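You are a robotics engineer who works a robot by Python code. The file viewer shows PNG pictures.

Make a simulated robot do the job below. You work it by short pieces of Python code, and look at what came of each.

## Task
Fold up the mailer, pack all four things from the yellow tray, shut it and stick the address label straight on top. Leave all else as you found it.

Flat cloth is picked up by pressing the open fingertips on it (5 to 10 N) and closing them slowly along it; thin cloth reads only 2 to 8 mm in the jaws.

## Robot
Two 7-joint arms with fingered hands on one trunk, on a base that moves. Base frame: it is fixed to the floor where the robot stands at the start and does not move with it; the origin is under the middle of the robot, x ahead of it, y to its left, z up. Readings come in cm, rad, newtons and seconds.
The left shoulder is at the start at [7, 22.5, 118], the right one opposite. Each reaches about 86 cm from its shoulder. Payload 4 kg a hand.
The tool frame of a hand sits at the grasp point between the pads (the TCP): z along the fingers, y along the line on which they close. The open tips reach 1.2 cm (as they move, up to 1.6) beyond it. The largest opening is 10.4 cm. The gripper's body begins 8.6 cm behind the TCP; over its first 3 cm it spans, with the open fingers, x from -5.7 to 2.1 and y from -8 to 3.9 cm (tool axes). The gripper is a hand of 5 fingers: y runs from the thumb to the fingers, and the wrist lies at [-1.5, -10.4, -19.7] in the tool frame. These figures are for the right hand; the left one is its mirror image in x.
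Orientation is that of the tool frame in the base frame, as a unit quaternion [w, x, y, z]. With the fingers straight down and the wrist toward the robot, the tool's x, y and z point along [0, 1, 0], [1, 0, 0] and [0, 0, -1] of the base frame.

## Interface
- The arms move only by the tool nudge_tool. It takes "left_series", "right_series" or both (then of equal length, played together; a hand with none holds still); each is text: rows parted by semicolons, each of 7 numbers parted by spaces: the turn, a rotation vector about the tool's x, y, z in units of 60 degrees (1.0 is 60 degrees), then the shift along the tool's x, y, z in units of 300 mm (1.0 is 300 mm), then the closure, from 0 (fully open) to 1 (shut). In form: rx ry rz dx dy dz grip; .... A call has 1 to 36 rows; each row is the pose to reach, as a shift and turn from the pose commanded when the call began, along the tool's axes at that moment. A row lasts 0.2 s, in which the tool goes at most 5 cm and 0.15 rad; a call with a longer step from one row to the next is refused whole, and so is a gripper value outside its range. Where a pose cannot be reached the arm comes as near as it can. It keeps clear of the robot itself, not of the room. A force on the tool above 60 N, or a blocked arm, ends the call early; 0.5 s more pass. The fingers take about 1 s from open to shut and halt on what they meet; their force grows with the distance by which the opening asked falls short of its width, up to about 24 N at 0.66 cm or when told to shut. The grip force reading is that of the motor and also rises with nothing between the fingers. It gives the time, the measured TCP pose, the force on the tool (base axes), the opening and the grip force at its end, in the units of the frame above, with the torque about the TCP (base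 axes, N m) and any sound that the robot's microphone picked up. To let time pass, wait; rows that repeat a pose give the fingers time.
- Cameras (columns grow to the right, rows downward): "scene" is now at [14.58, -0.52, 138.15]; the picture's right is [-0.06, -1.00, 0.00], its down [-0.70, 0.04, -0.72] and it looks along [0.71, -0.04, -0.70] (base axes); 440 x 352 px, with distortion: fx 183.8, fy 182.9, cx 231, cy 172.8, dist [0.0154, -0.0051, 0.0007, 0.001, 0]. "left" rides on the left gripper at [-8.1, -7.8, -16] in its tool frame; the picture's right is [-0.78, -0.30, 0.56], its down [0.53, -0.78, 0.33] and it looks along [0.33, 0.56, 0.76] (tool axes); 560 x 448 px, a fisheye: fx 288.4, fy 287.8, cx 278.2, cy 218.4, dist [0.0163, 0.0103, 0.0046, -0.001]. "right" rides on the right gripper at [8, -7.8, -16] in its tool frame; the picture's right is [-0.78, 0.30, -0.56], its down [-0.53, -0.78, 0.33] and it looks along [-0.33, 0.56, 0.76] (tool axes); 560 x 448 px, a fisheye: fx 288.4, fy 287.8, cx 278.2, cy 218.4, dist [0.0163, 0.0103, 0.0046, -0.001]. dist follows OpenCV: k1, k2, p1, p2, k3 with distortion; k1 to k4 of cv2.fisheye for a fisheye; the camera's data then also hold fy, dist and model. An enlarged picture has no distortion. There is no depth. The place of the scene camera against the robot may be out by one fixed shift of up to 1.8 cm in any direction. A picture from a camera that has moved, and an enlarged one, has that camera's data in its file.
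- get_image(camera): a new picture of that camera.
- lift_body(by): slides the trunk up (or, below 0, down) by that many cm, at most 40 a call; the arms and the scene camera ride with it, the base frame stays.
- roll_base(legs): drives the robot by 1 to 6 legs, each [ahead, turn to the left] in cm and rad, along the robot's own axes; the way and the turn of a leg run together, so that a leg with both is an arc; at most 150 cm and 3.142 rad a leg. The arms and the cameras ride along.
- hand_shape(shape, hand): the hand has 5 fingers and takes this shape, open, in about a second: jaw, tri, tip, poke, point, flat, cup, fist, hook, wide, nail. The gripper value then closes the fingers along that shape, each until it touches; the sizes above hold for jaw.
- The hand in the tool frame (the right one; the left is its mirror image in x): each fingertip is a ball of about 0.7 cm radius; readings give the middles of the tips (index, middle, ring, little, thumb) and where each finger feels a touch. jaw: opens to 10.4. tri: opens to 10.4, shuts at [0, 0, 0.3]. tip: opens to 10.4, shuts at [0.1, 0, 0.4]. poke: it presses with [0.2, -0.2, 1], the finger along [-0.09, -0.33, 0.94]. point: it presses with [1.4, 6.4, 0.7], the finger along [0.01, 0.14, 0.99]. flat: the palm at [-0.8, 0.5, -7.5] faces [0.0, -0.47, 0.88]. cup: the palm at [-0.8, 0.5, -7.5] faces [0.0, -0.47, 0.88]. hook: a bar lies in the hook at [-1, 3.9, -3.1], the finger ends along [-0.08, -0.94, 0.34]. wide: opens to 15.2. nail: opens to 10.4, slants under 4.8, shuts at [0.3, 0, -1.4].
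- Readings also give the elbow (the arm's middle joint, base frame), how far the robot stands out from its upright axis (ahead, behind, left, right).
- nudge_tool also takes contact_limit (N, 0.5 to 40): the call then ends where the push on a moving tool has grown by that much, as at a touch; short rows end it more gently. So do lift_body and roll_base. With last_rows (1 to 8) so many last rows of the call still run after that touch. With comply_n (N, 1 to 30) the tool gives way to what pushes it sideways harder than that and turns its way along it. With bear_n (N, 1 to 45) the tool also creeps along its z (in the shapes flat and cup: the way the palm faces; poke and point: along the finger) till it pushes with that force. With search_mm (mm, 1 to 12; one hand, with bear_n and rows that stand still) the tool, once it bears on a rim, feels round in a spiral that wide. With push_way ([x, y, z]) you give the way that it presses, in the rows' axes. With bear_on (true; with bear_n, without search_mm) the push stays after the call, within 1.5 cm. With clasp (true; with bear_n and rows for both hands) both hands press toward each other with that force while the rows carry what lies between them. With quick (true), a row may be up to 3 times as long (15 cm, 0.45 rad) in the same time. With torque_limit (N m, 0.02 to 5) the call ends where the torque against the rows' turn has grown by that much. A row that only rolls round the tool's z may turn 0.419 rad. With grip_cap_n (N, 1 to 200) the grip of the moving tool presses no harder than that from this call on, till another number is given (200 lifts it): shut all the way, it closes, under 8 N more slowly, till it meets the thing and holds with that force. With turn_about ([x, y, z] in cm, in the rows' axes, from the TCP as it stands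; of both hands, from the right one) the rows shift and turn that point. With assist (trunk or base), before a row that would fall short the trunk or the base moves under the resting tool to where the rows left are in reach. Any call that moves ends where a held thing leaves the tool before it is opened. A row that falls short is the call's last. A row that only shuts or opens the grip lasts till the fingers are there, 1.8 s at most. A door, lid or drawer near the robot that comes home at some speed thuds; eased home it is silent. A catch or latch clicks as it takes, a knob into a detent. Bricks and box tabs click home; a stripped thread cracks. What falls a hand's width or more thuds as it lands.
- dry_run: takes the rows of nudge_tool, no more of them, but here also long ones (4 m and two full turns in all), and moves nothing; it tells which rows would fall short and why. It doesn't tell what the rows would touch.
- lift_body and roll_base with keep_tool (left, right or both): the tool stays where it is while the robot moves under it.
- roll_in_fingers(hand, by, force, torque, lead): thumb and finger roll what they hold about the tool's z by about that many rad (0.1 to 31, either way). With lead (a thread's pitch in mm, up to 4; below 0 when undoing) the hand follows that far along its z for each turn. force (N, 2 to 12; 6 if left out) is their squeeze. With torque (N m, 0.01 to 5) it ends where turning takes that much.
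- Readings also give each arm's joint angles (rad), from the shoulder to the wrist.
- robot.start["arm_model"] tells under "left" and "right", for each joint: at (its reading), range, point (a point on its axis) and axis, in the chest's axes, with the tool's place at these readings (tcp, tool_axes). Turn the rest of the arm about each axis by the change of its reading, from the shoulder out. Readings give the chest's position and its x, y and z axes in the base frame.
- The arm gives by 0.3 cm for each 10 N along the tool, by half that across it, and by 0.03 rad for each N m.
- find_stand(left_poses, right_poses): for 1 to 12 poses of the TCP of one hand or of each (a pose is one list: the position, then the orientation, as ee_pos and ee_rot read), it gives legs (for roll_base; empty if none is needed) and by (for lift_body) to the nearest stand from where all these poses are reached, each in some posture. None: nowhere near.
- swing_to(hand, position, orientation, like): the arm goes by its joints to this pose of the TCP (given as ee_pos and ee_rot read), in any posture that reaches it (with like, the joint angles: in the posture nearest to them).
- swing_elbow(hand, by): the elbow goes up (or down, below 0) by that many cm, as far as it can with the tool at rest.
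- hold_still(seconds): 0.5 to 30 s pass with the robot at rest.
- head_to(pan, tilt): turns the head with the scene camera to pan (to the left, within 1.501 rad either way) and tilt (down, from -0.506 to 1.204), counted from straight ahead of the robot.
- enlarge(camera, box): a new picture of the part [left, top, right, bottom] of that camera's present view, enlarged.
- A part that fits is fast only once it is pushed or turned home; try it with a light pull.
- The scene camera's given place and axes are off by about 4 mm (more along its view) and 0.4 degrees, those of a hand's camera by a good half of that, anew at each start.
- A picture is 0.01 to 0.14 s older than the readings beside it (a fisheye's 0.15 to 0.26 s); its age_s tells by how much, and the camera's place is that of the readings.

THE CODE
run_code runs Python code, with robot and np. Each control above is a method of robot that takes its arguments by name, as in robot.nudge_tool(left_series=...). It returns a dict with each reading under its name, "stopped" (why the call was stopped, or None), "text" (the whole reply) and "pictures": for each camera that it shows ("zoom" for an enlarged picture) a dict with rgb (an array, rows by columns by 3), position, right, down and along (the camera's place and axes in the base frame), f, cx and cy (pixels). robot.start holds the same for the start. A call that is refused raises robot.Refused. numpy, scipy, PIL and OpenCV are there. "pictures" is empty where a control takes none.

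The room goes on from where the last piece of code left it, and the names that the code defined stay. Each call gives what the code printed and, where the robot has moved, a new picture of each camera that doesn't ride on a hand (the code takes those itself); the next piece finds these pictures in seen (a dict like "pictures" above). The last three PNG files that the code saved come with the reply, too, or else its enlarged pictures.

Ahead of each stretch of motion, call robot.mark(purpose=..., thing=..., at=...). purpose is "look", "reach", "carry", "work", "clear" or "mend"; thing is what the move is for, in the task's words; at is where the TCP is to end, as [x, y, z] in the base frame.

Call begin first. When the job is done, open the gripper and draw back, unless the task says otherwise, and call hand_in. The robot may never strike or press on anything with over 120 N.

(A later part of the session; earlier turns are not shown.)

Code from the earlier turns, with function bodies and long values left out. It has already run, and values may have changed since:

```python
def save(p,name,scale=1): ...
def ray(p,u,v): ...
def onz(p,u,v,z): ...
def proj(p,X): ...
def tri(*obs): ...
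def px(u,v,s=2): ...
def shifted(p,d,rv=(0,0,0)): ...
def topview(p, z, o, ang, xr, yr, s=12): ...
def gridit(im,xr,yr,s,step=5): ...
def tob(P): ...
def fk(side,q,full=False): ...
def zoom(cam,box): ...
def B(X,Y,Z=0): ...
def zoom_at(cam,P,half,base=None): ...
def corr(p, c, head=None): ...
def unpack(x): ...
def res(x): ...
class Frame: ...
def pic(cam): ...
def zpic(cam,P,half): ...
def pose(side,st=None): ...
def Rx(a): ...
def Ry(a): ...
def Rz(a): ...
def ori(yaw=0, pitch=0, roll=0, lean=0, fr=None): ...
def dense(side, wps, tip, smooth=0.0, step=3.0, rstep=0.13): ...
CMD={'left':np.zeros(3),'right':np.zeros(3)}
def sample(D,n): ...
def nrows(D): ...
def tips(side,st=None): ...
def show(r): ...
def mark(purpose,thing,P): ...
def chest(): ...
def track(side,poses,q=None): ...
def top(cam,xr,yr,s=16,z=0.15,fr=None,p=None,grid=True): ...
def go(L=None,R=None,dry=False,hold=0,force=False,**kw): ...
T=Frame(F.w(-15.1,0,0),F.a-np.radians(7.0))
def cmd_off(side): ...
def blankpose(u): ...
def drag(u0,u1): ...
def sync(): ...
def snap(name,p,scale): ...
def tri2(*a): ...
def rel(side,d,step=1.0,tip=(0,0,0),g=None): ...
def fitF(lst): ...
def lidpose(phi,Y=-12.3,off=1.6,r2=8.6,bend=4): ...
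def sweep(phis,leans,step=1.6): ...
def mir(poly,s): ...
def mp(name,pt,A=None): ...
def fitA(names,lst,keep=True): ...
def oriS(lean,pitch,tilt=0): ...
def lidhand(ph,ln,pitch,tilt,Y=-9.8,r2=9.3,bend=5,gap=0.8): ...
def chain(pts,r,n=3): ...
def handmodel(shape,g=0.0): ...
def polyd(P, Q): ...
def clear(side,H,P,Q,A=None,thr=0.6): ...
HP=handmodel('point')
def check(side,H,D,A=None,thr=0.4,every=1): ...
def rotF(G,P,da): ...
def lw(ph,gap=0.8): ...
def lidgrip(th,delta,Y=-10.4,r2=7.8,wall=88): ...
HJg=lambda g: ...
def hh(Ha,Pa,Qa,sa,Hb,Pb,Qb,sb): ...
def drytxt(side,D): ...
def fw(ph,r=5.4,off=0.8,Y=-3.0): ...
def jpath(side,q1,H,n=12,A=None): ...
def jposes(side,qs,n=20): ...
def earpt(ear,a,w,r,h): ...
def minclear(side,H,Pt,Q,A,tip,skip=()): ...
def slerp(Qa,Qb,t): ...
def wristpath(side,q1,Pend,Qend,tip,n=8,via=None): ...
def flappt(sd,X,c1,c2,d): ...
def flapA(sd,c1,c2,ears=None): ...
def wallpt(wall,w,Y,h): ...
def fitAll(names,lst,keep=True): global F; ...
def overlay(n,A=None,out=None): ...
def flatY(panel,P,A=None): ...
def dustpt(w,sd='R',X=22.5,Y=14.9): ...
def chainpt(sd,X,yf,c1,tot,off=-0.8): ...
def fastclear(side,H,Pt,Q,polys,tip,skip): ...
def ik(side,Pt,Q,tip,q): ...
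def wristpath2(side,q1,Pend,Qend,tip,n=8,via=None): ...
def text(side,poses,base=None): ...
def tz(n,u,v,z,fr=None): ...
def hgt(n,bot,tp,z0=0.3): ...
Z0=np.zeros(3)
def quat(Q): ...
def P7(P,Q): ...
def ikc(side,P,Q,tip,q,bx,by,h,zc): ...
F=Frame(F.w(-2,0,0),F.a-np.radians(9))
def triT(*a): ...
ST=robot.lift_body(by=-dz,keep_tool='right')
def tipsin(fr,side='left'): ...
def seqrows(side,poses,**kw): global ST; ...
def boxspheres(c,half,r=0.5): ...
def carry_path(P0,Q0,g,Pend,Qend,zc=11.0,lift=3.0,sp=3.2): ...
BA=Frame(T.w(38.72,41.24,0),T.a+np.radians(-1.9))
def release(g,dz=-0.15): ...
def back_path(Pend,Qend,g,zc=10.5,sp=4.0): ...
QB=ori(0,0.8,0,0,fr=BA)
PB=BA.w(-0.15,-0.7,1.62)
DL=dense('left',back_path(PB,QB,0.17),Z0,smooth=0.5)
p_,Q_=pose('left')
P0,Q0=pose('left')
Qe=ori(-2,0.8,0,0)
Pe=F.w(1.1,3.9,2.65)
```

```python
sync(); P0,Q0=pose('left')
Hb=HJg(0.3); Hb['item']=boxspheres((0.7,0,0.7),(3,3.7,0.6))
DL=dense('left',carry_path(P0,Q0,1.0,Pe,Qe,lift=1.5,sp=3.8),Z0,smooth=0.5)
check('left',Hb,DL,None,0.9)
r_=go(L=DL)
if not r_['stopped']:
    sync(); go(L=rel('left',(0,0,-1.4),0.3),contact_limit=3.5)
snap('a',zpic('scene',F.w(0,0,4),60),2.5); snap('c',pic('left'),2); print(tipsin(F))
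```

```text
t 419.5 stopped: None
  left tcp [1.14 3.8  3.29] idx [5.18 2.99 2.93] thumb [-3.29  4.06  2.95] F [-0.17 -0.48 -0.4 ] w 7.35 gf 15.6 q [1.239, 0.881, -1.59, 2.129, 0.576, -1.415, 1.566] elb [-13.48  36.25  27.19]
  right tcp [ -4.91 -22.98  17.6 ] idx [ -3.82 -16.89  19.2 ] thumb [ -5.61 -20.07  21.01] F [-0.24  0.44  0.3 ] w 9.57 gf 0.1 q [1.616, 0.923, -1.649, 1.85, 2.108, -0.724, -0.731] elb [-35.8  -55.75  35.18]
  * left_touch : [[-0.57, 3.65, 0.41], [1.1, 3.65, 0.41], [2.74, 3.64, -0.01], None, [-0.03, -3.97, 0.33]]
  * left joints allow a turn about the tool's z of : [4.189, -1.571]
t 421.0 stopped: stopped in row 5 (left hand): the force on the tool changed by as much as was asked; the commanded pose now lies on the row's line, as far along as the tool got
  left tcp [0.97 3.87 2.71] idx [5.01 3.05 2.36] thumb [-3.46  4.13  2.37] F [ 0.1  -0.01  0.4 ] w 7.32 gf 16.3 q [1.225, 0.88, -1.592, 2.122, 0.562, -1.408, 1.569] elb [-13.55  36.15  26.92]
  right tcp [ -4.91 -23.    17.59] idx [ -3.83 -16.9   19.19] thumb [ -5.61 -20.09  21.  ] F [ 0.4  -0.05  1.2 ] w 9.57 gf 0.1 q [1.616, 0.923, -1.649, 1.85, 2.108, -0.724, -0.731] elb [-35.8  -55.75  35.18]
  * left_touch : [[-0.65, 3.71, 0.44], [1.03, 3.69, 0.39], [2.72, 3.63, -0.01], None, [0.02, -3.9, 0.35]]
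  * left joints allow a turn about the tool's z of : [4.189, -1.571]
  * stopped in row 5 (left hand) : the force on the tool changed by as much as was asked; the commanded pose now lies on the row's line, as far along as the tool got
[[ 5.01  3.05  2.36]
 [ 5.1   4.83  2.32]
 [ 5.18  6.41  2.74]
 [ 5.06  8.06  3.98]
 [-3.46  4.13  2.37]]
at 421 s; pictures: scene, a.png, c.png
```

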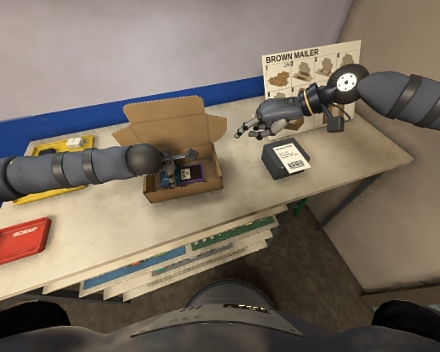

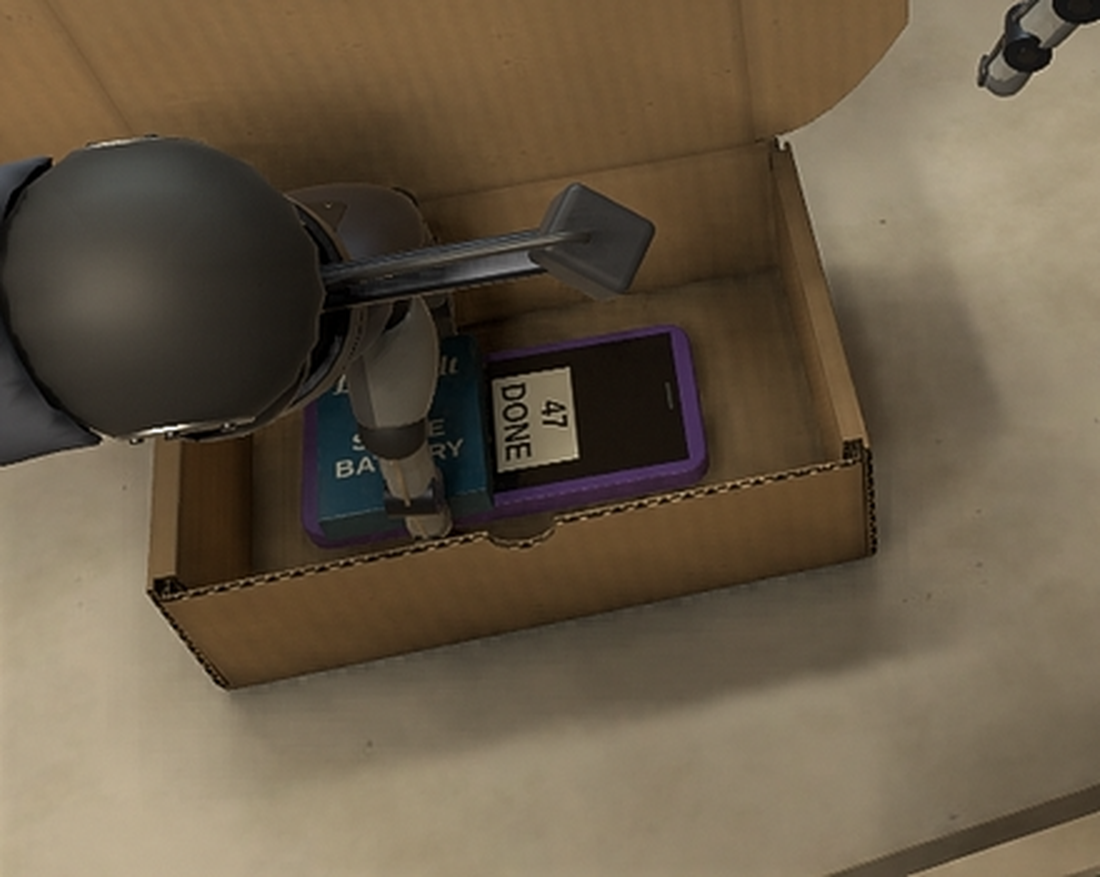

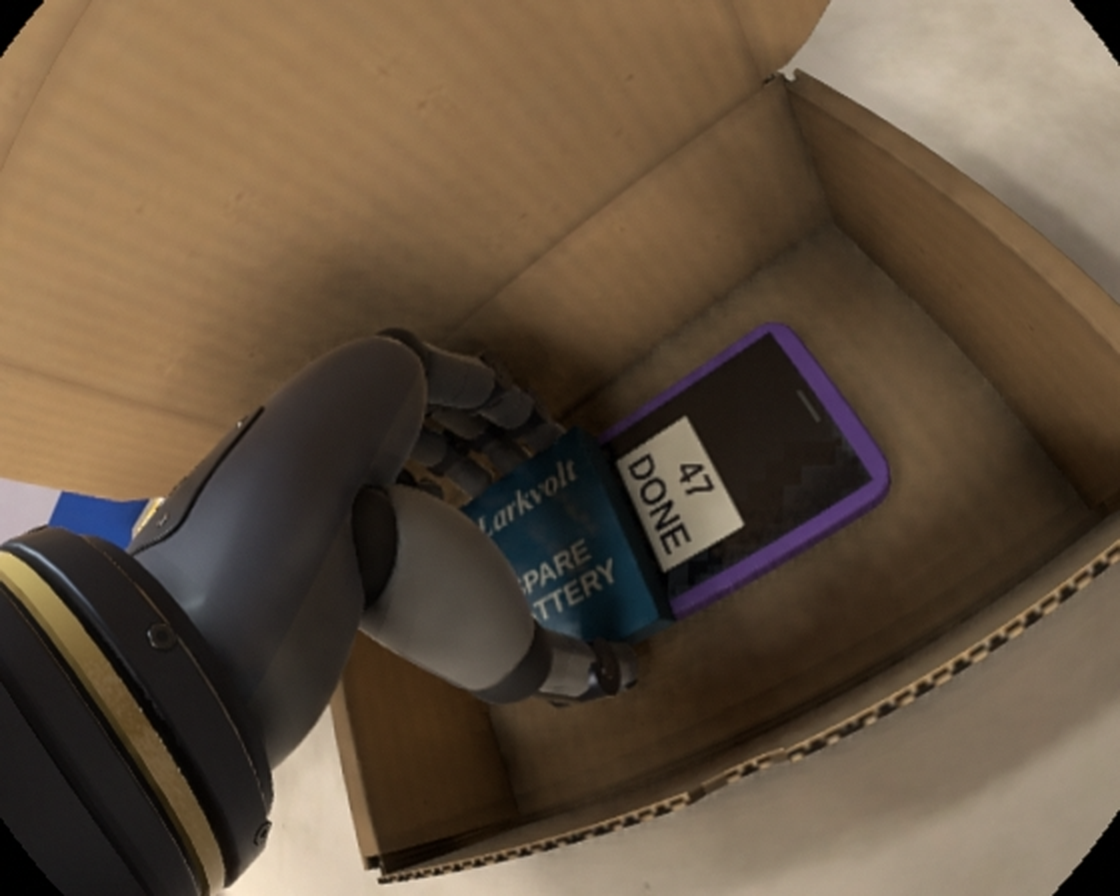

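```python
EB=Frame(T.w(47.15,41.7,0),T.a+np.radians(4))
mark('clear','spare battery box in the mailer',F.w(0,4,10))
release(0.16,-0.03); print(tipsin(F)); sync()
QE=ori(0,2,0,0,fr=EB); PE=EB.w(0,-0.5,1.8)
DL=dense('left',back_path(PE+[0,0,0.5],QE,0.42),Z0,smooth=0.5)
check('left',HJg,DL,None,0.8)
mark('reach','earbud case',PE)
go(L=DL); sync(); print(tipsin(EB),CMD)
snap('a',zpic('scene',F.w(0,0,4),60),2.5); snap('c',pic('left'),2)
top('left',(-5,6),(-14,5),s=50,z=2.0,fr=EB).save('top.png')
```

```text
t 422.4 stopped: None
  left tcp [1.14 3.87 2.55] idx [6.12 3.1  2.19] thumb [-3.96  4.01  2.26] F [-0.38  0.15 -0.8 ] w 8.85 gf 0.0 q [1.222, 0.881, -1.592, 2.124, 0.557, -1.405, 1.571] elb [-13.5   36.16  26.84]
  right tcp [ -4.91 -23.    17.62] idx [ -3.83 -16.9   19.22] thumb [ -5.61 -20.09  21.03] F [-0.01 -0.81 -0.7 ] w 9.57 gf 0.1 q [1.616, 0.923, -1.649, 1.85, 2.108, -0.724, -0.731] elb [-35.8  -55.75  35.18]
  * left_touch : [None, [1.04, 6.81, -0.97], None, None, None]
  * left joints allow a turn about the tool's z of : [4.189, -1.571]
[[ 6.12  3.1   2.19]
 [ 6.24  4.69  2.25]
 [ 6.38  6.32  2.64]
 [ 6.35  7.99  4.18]
 [-3.96  4.01  2.26]]
 row 0 [('idx', 'back', 0.7), ('mid', 'back', 0.7), ('ring', 'back', 0.6)]
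t 426.8 stopped: None
  left tcp [22.77 49.27  4.51] idx [26.53 49.31  4.23] thumb [19.06 48.61  4.09] F [-0.3   0.75  0.1 ] w 6.02 gf 0.1 q [1.262, 1.136, -1.44, 0.764, 1.557, -0.693, 0.051] elb [-18.37  42.56  30.39]
  right tcp [ -4.9  -22.99  17.61] idx [ -3.82 -16.9   19.21] thumb [ -5.6  -20.08  21.02] F [-0.28  0.14  1.4 ] w 9.57 gf 0.0 q [1.614, 0.923, -1.649, 1.85, 2.108, -0.723, -0.731] elb [-35.65 -55.35  35.34]
  * left joints allow a turn about the tool's z of : [0.349, -1.222]
[[ 3.71 -0.9   4.23]
 [ 3.75  0.82  4.2 ]
 [ 3.85  2.41  4.58]
 [ 3.56  3.9   5.72]
 [-3.77 -0.33  4.09]] {'left': array([-0.15, -0.11,  0.28]), 'right': array([0., 0., 0.])}
at 427 s; pictures: scene, a.png, c.png, top.png
```

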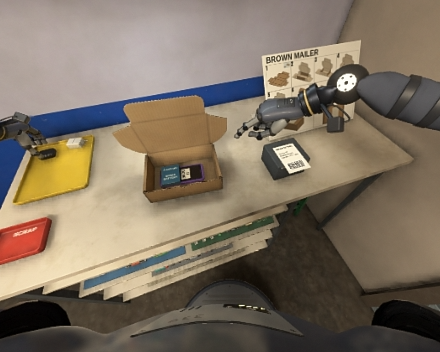

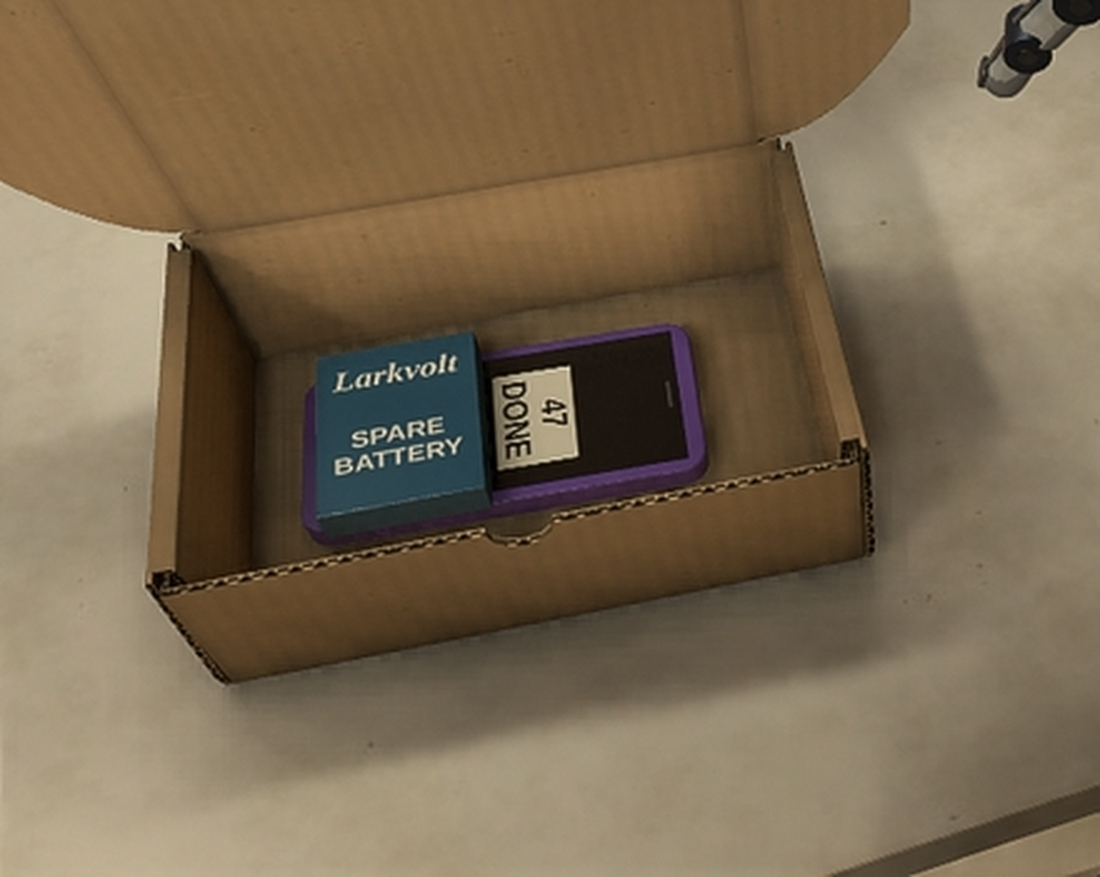

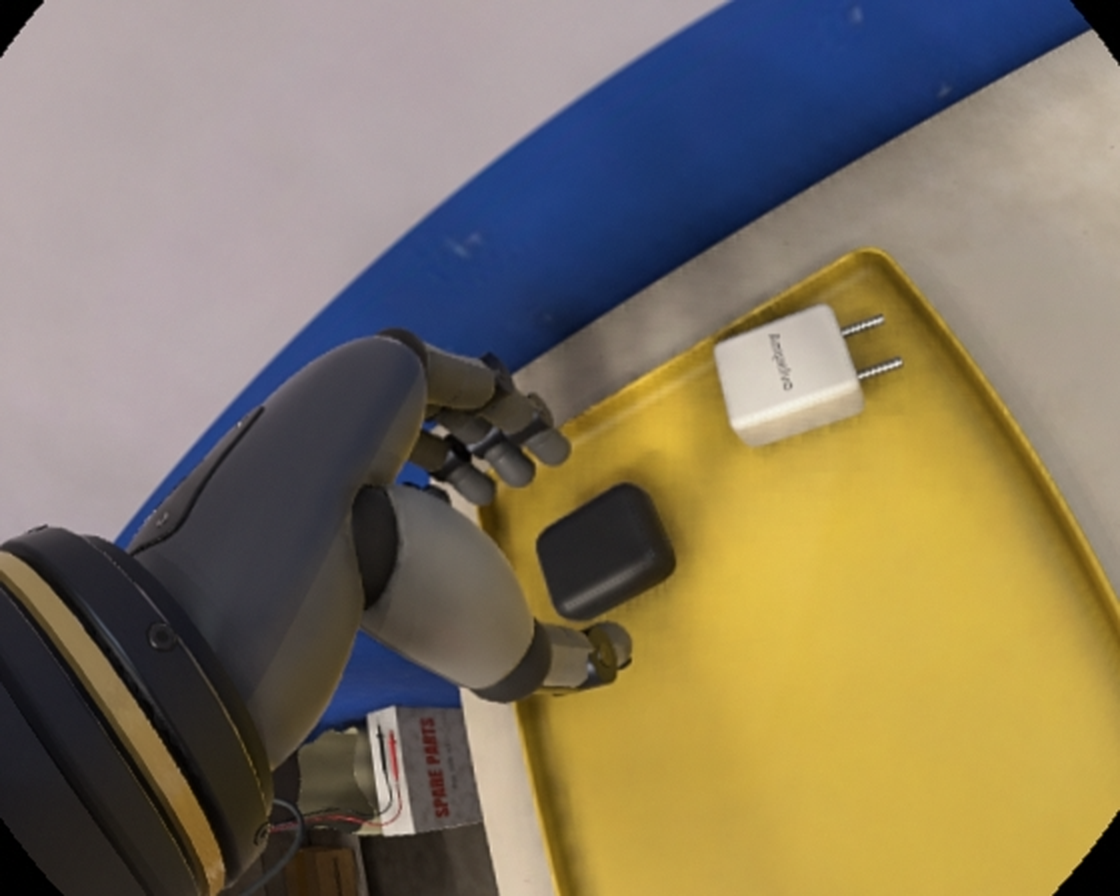

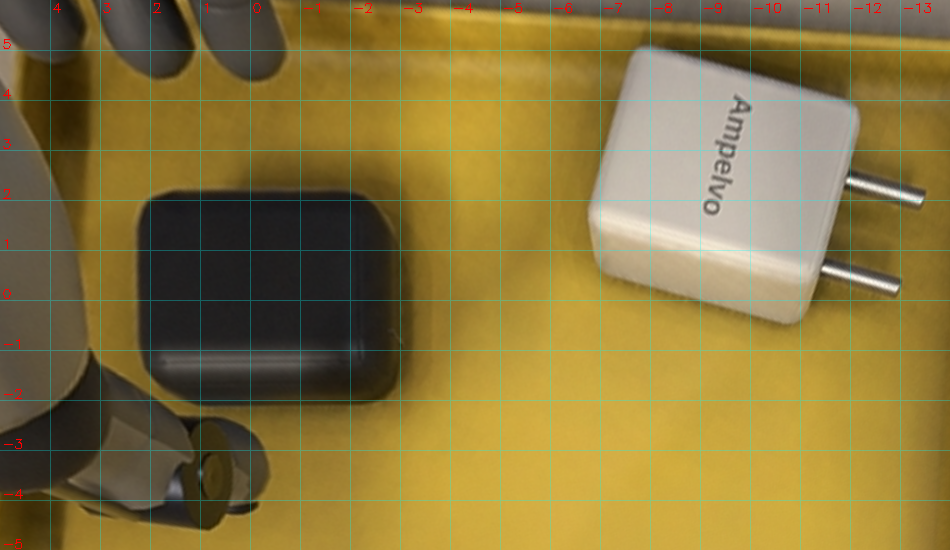

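```python
PE=EB.w(0.2,-0.6,1.8)
go(L=dense('left',[(PE+[0,0,0.6],QE,0.42,0.8),(PE,QE,0.42,0.4)],Z0),contact_limit=4); sync()
p_,Q_=pose('left'); seqrows('left',[(p_+CMD['left'],Q_,1.0),(p_+CMD['left'],Q_,1.0)],grip_cap_n=15); print(tipsin(EB))
if ST['left_grip_width']>2.8:
    sync(); P0,Q0=pose('left')
    Qe=ori(-2,2,0,0); Pe=F.w(1.1,-3.2,2.8)
    mark('carry','earbud case into the mailer',Pe)
    go(L=dense('left',[(P0+[0,0,2.4],Q0,1.0,0.9)],Z0))
snap('c',zpic('left',EB.w(0,0,3.7),130),2)
```

```text
t 428.8 stopped: None
  left tcp [23.19 49.04  1.77] idx [26.95 49.05  1.48] thumb [19.47 48.41  1.36] F [-0.1   0.01 -0.3 ] w 6.02 gf 0.0 q [1.197, 1.077, -1.412, 0.674, 1.606, -0.646, -0.019] elb [-17.19  41.27  28.32]
  right tcp [ -4.89 -22.99  17.61] idx [ -3.81 -16.9   19.21] thumb [ -5.59 -20.08  21.02] F [ 0.03  0.2  -1.  ] w 9.57 gf 0.0 q [1.614, 0.923, -1.649, 1.85, 2.108, -0.723, -0.731] elb [-35.65 -55.35  35.34]
  * left joints allow a turn about the tool's z of : [0.0, -1.222]
t 430.7 stopped: None
  left tcp [23.18 49.05  1.78] idx [25.77 48.93  1.51] thumb [20.59 48.52  1.38] F [-0.42 -0.14  0.5 ] w 3.75 gf 14.5 q [1.197, 1.077, -1.412, 0.675, 1.606, -0.646, -0.019] elb [-17.44  41.18  28.81]
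  right tcp [ -4.89 -22.98  17.61] idx [ -3.8  -16.89  19.21] thumb [ -5.59 -20.07  21.02] F [-0.39 -0.65  0.6 ] w 9.57 gf 0.1 q [1.614, 0.923, -1.649, 1.85, 2.108, -0.723, -0.731] elb [-35.65 -55.35  35.34]
  * left_mean force : [0.09, 0.18, 0.1]
  * left_touch : [[-0.65, 2.01, 0.32], [1.07, 2.0, 0.34], [2.69, 1.89, 0.03], None, [-0.13, -2.32, 0.38]]
  * right_mean force : [-0.04, -0.01, 0.03]
  * left joints allow a turn about the tool's z of : [0.0, -1.222]
[[ 2.9  -1.15  1.51]
 [ 2.8   0.54  1.45]
 [ 2.72  2.18  1.81]
 [ 4.36  3.66  3.12]
 [-2.28 -0.68  1.38]]
t 431.8 stopped: None
  left tcp [23.07 49.17  4.13] idx [25.65 49.05  3.87] thumb [20.47 48.63  3.73] F [ 0.06 -1.02 -1.3 ] w 3.74 gf 14.9 q [1.243, 1.108, -1.41, 0.724, 1.564, -0.691, 0.016] elb [-18.04  41.81  29.56]
  right tcp [ -4.89 -22.98  17.6 ] idx [ -3.8  -16.89  19.2 ] thumb [ -5.59 -20.07  21.01] F [ 0.97  0.47 -0.4 ] w 9.57 gf 0.1 q [1.614, 0.923, -1.649, 1.85, 2.108, -0.723, -0.731] elb [-35.65 -55.35  35.34]
  * left_touch : [[-0.58, 1.99, 0.4], [1.11, 1.98, 0.24], [2.68, 1.93, 0.02], None, [-0.1, -2.22, 0.3]]
  * left joints allow a turn about the tool's z of : [0.349, -1.222]
at 432 s; pictures: scene, c.png
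```

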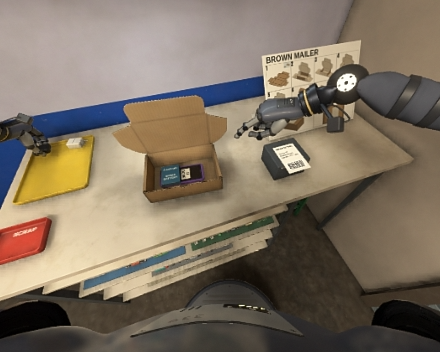

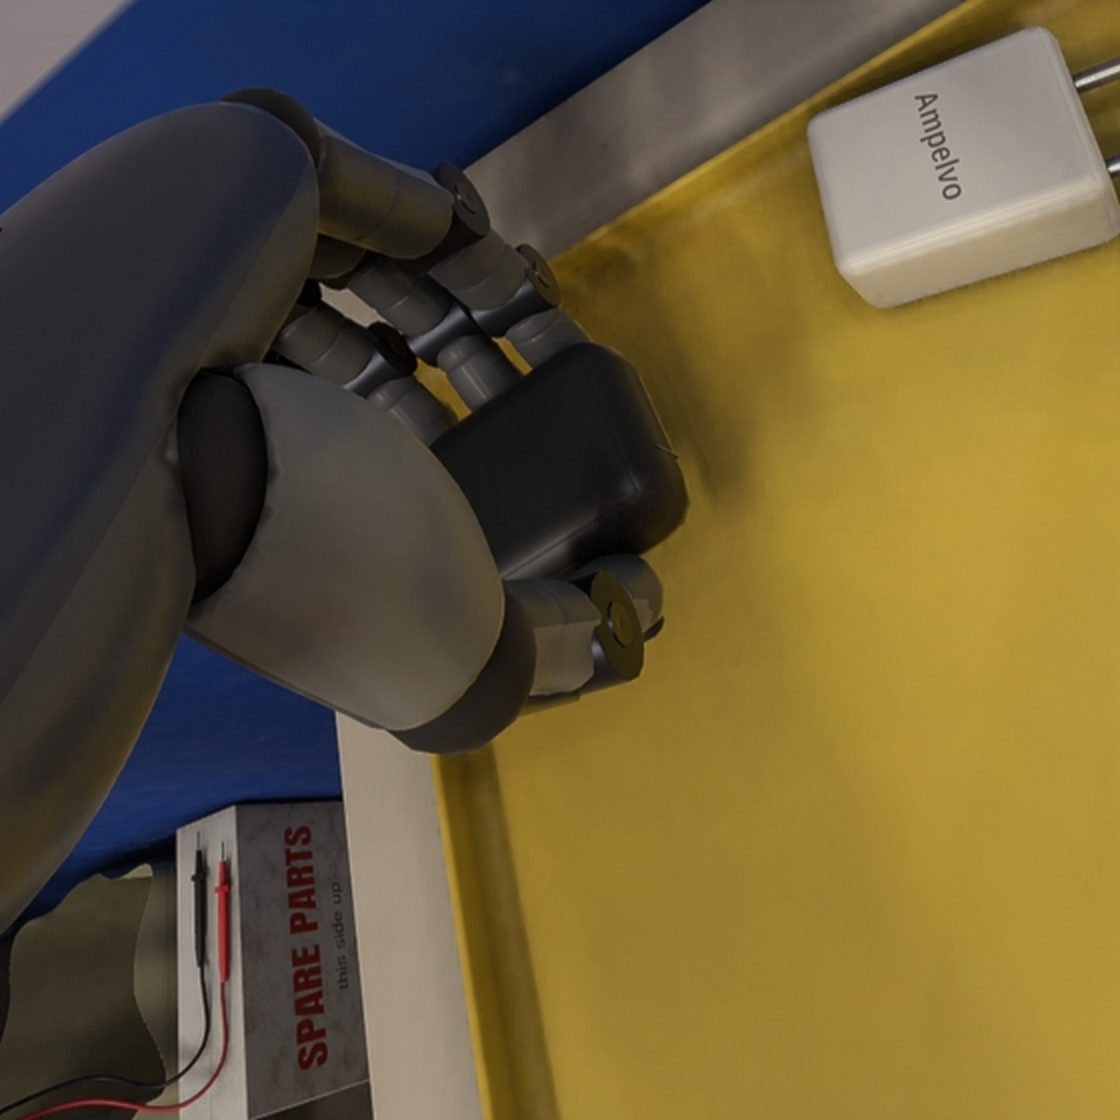

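```python
sync(); P0,Q0=pose('left')
He=HJg(0.6); He['item']=boxspheres((0.45,0,0.45),(2.5,1.9,1.05))
DL=dense('left',carry_path(P0,Q0,1.0,Pe,Qe,lift=1.5,sp=4.0),Z0,smooth=0.5)
check('left',He,DL,None,0.9)
print(min(hh(He,p_,q_,'left',HP,*pose('right'),'right') for p_,q_,g_ in sample(DL,nrows(DL))))
r_=go(L=DL)
if not r_['stopped']:
    sync(); go(L=rel('left',(0,0,-1.4),0.3),contact_limit=3.5)
snap('a',zpic('scene',F.w(0,0,4),60),2.5); snap('c',pic('left'),2); print(tipsin(F))
```

```text
(4.0, 'cam', 'idx')
t 436.5 stopped: None
  left tcp [ 0.96 -3.37  3.82] idx [ 3.37 -3.98  3.44] thumb [-1.72 -3.27  3.46] F [-0.12  0.62 -1.  ] w 3.68 gf 15.4 q [1.258, 0.651, -1.59, 2.025, 0.578, -1.522, 1.634] elb [-10.25  29.57  26.06]
  right tcp [ -4.89 -22.99  17.64] idx [ -3.81 -16.9   19.24] thumb [ -5.59 -20.08  21.05] F [ 0.75  0.3  -0.3 ] w 9.57 gf 0.1 q [1.614, 0.923, -1.649, 1.85, 2.108, -0.723, -0.733] elb [-35.65 -55.35  35.34]
  * left_touch : [[-0.5, 2.02, 0.4], [1.09, 1.97, 0.35], [2.66, 1.89, 0.01], None, [-0.02, -2.18, 0.27]]
  * left joints allow a turn about the tool's z of : [4.189, -1.571]
t 438.4 stopped: stopped in row 6 (left hand): the force on the tool changed by as much as was asked; the commanded pose now lies on the row's line, as far along as the tool got
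  left tcp [ 0.88 -3.3   2.73] idx [ 3.19 -4.02  2.44] thumb [-1.8  -3.2   2.36] F [ 0.72 -0.6   1.  ] w 3.69 gf 15.2 q [1.237, 0.648, -1.597, 2.016, 0.552, -1.511, 1.641] elb [-10.39  29.22  25.28]
  right tcp [ -4.91 -23.    17.6 ] idx [ -3.83 -16.9   19.2 ] thumb [ -5.61 -20.09  21.01] F [0.29 0.67 0.1 ] w 9.57 gf 0.0 q [1.614, 0.923, -1.649, 1.85, 2.108, -0.723, -0.733] elb [-35.65 -55.35  35.34]
  * left_touch : [[-0.66, 2.07, 0.34], [1.16, 1.95, 0.44], [2.79, 1.86, -0.04], None, [0.01, -2.19, 0.28]]
  * left joints allow a turn about the tool's z of : [4.189, -1.222]
  * stopped in row 6 (left hand) : the force on the tool changed by as much as was asked; the commanded pose now lies on the row's line, as far along as the tool got
[[ 3.19 -4.02  2.44]
 [ 3.35 -2.25  2.39]
 [ 3.39 -0.65  2.79]
 [ 5.07  0.94  4.1 ]
 [-1.8  -3.2   2.36]]
at 438 s; pictures: scene, a.png, c.png
```

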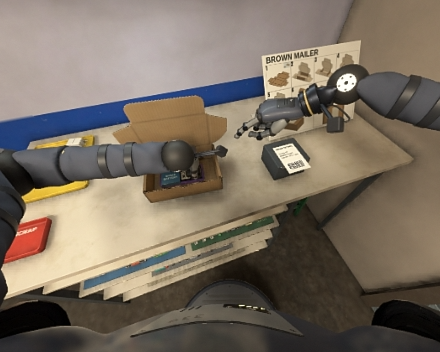

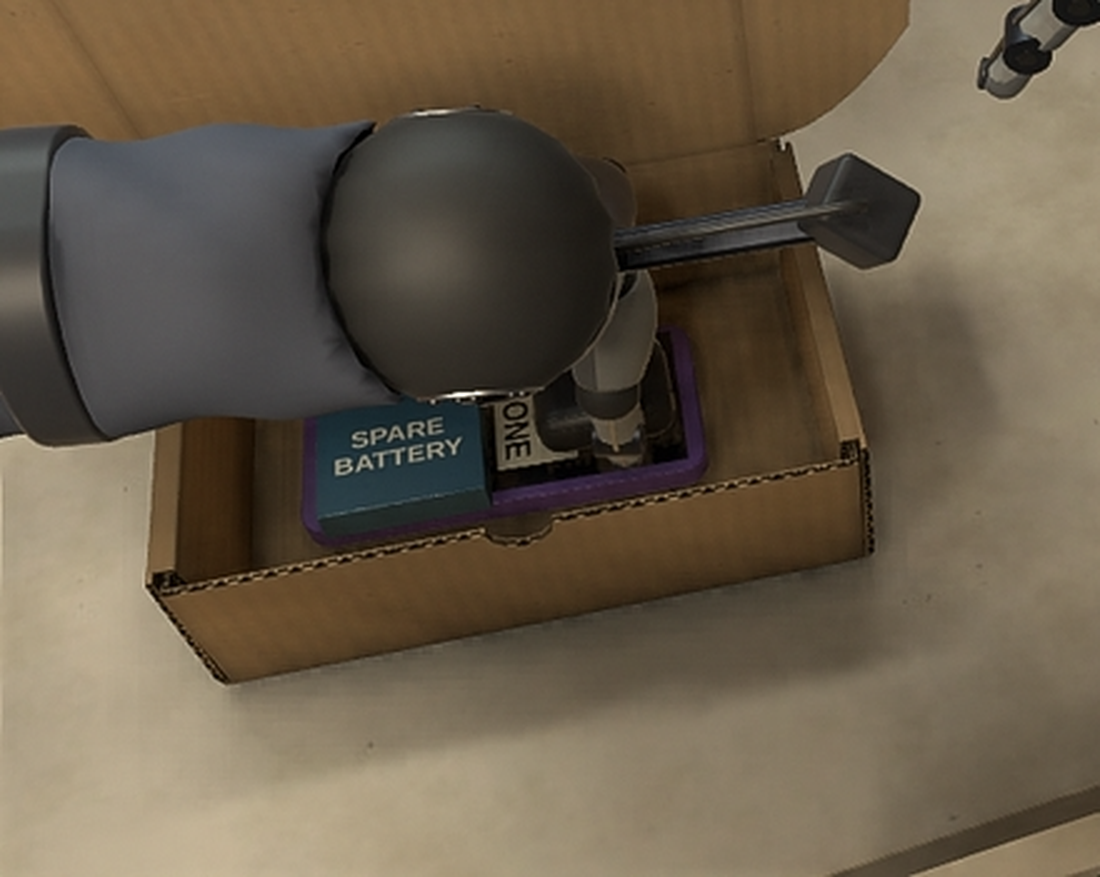

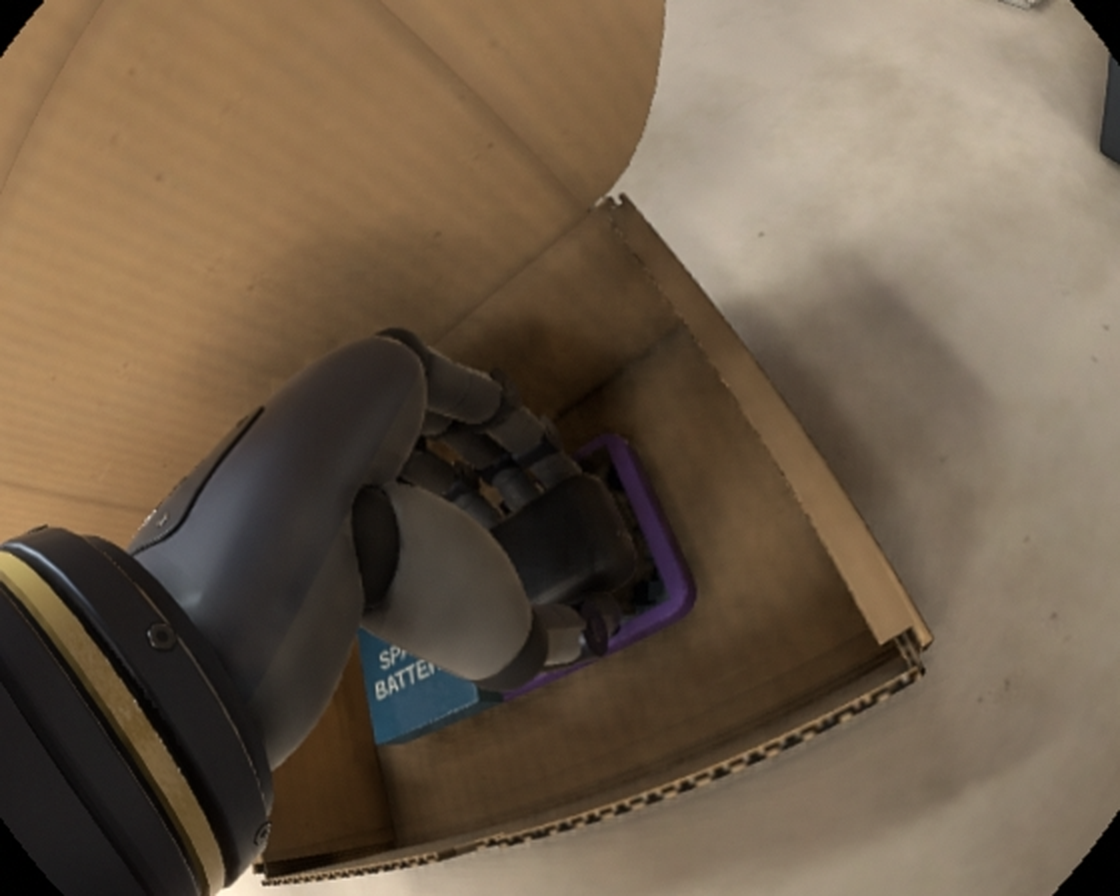

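```python
CH=Frame(T.w(50.2,32.45,0),T.a+np.radians(-11))
mark('clear','earbud case in the mailer',F.w(0,-3,10))
release(0.47,0.0); print(tipsin(F)); sync()
QC=ori(0,5,0,0,fr=CH); PC=CH.w(-0.2,-0.6,2.2)
DL=dense('left',back_path(PC+[0,0,0.3],QC,0.47),Z0,smooth=0.5)
check('left',HJg,DL,None,0.8)
mark('reach','charger',PC)
go(L=DL); sync(); print(tipsin(CH),CMD)
snap('a',zpic('scene',F.w(0,0,4),60),2.5); snap('c',pic('left'),2)
top('left',(-5,6),(-7,5),s=60,z=2.6,fr=CH).save('top.png')
```

```text
t 440.0 stopped: None
  left tcp [ 0.89 -3.29  2.7 ] idx [ 4.33 -4.1   2.45] thumb [-2.68 -3.17  2.27] F [-0.03 -0.2   0.2 ] w 5.62 gf 0.0 q [1.237, 0.649, -1.597, 2.016, 0.552, -1.511, 1.641] elb [-10.31  29.49  25.52]
  right tcp [ -4.9  -23.    17.61] idx [ -3.82 -16.91  19.21] thumb [ -5.6  -20.09  21.02] F [ 0.48 -0.17  0.3 ] w 9.57 gf 0.1 q [1.614, 0.923, -1.649, 1.85, 2.108, -0.723, -0.733] elb [-35.65 -55.35  35.34]
  * left_mean force : [0.3, 0.22, 0.29]
  * right_mean force : [0.01, -0.2, 0.08]
  * left joints allow a turn about the tool's z of : [4.189, -1.222]
[[ 4.33 -4.1   2.45]
 [ 4.43 -2.23  2.42]
 [ 4.5  -0.62  2.76]
 [ 5.08  0.95  4.06]
 [-2.68 -3.17  2.27]]
t 444.6 stopped: None
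  left tcp [26.43 40.1   4.66] idx [29.83 39.12  4.61] thumb [22.9  40.4   4.03] F [ 0.39  0.65 -0.8 ] w 5.62 gf 0.0 q [1.255, 1.018, -1.403, 0.759, 1.663, -0.656, -0.192] elb [-15.82  39.59  29.54]
  right tcp [ -4.89 -22.99  17.61] idx [ -3.81 -16.9   19.21] thumb [ -5.59 -20.08  21.02] F [0.18 0.58 0.  ] w 9.57 gf 0.0 q [1.607, 0.923, -1.653, 1.85, 2.105, -0.717, -0.737] elb [-35.6  -55.63  35.54]
  * left joints allow a turn about the tool's z of : [0.349, 0.0]
[[ 3.29 -1.26  4.61]
 [ 3.32  0.61  4.57]
 [ 3.3   2.22  4.92]
 [ 3.42  3.76  6.15]
 [-3.73 -0.62  4.03]] {'left': array([0., 0., 0.]), 'right': array([0., 0., 0.])}
at 445 s; pictures: scene, a.png, c.png, top.png
```

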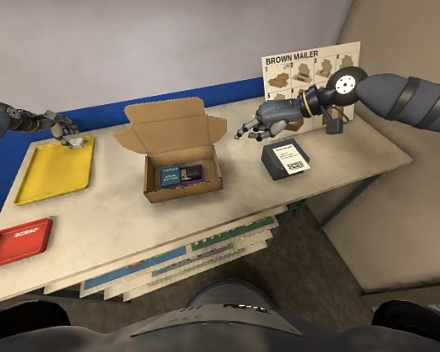

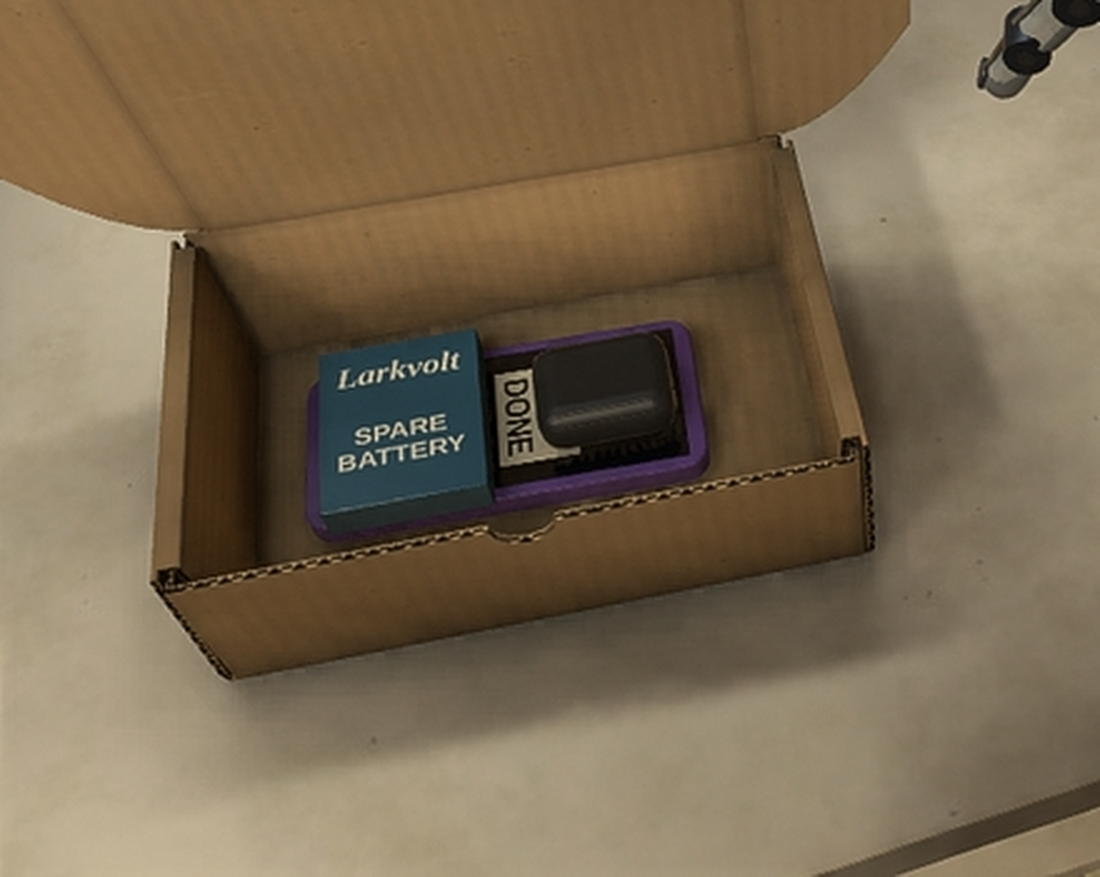

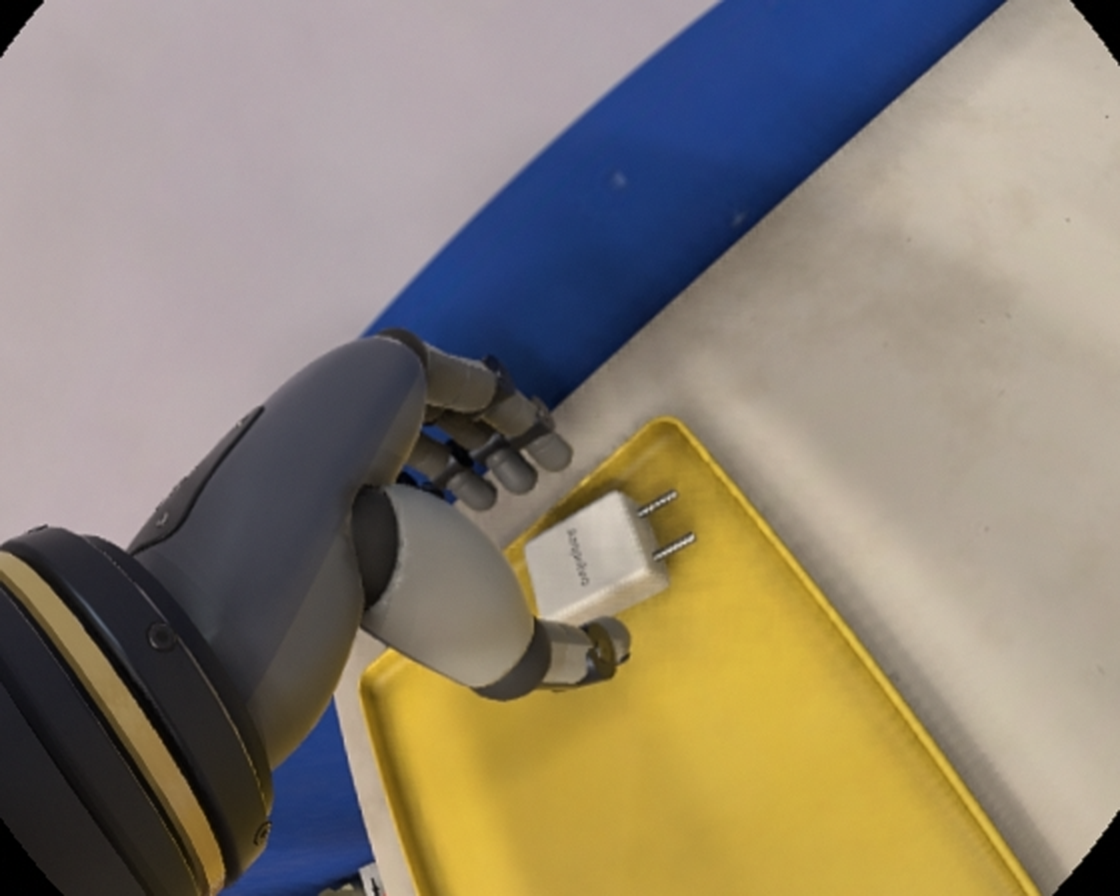

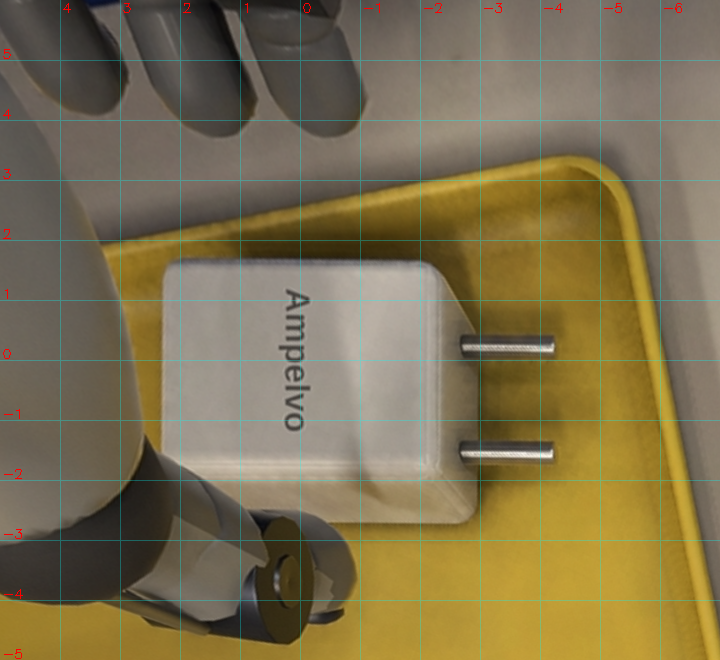

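```python
PC=CH.w(-0.1,-0.6,2.22)
go(L=dense('left',[(PC+[0,0,0.6],QC,0.47,0.8),(PC,QC,0.47,0.4)],Z0),contact_limit=4); sync()
p_,Q_=pose('left'); seqrows('left',[(p_+CMD['left'],Q_,1.0),(p_+CMD['left'],Q_,1.0)],grip_cap_n=15); print(tipsin(CH))
if ST['left_grip_width']>2.8:
    sync(); P0,Q0=pose('left')
    Qe=ori(-2,5,0,0); Pe=F.w(1.0,4.1,4.5)
    mark('carry','charger into the mailer',Pe)
    go(L=dense('left',[(P0+[0,0,2.4],Q0,1.0,0.9)],Z0))
snap('c',zpic('left',CH.w(0,0,3.7),130),2)
```

```text
t 446.1 stopped: None
  left tcp [26.59 40.12  2.41] idx [29.99 39.12  2.36] thumb [23.07 40.43  1.77] F [0.28 0.57 3.6 ] w 5.59 gf 0.0 q [1.201, 0.983, -1.372, 0.7, 1.702, -0.621, -0.26] elb [-15.5   38.74  28.13]
  right tcp [ -4.94 -23.02  17.63] idx [ -3.86 -16.92  19.23] thumb [ -5.64 -20.11  21.04] F [-0.76 -0.4   0.1 ] w 9.57 gf 0.1 q [1.607, 0.923, -1.653, 1.85, 2.105, -0.717, -0.737] elb [-35.6  -55.63  35.54]
  * left_touch : [[-0.74, 3.69, 1.29], [0.97, 3.45, 1.16], None, None, None]
  * left joints allow a turn about the tool's z of : [0.0, 0.0]
t 447.9 stopped: None
  left tcp [26.66 39.93  2.16] idx [28.84 39.1   1.94] thumb [24.17 40.11  1.6 ] F [0.32 0.86 0.2 ] w 3.12 gf 15.3 q [1.201, 0.979, -1.372, 0.696, 1.703, -0.625, -0.262] elb [-15.41  39.2   28.02]
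  right tcp [ -4.89 -22.98  17.61] idx [ -3.8  -16.89  19.21] thumb [ -5.59 -20.07  21.02] F [-0.65  0.39  0.2 ] w 9.57 gf 0.1 q [1.607, 0.923, -1.653, 1.85, 2.105, -0.717, -0.737] elb [-35.6  -55.63  35.54]
  * left_mean force : [0.19, 0.32, 1.6]
  * left_touch : [[-0.63, 1.86, 0.4], [1.04, 1.81, 0.26], [2.75, 1.73, 0.0], None, [0.0, -2.05, 0.29]]
  * right_mean force : [0.0, -0.04, 0.02]
  * left joints allow a turn about the tool's z of : [0.0, 0.0]
[[ 2.3  -1.36  1.94]
 [ 2.4   0.35  2.01]
 [ 2.4   2.09  2.34]
 [ 1.88  3.57  3.54]
 [-2.44 -0.79  1.6 ]]
t 448.8 stopped: None
  left tcp [26.8  39.84  4.45] idx [29.02 39.06  4.13] thumb [24.23 39.97  3.97] F [-0.6  -0.72  0.5 ] w 2.98 gf 15.1 q [1.244, 0.997, -1.375, 0.73, 1.662, -0.663, -0.218] elb [-15.44  39.26  29.19]
  right tcp [ -4.89 -22.99  17.61] idx [ -3.81 -16.9   19.21] thumb [ -5.59 -20.08  21.02] F [-0.38 -0.55 -0.5 ] w 9.57 gf 0.1 q [1.607, 0.923, -1.653, 1.85, 2.105, -0.717, -0.737] elb [-35.6  -55.63  35.54]
  * left_touch : [[-0.66, 1.7, 0.41], [1.06, 1.8, 0.34], [2.79, 1.66, -0.14], None, [0.02, -2.14, 0.41]]
  * left joints allow a turn about the tool's z of : [0.349, 0.0]
at 449 s; pictures: scene, c.png
```

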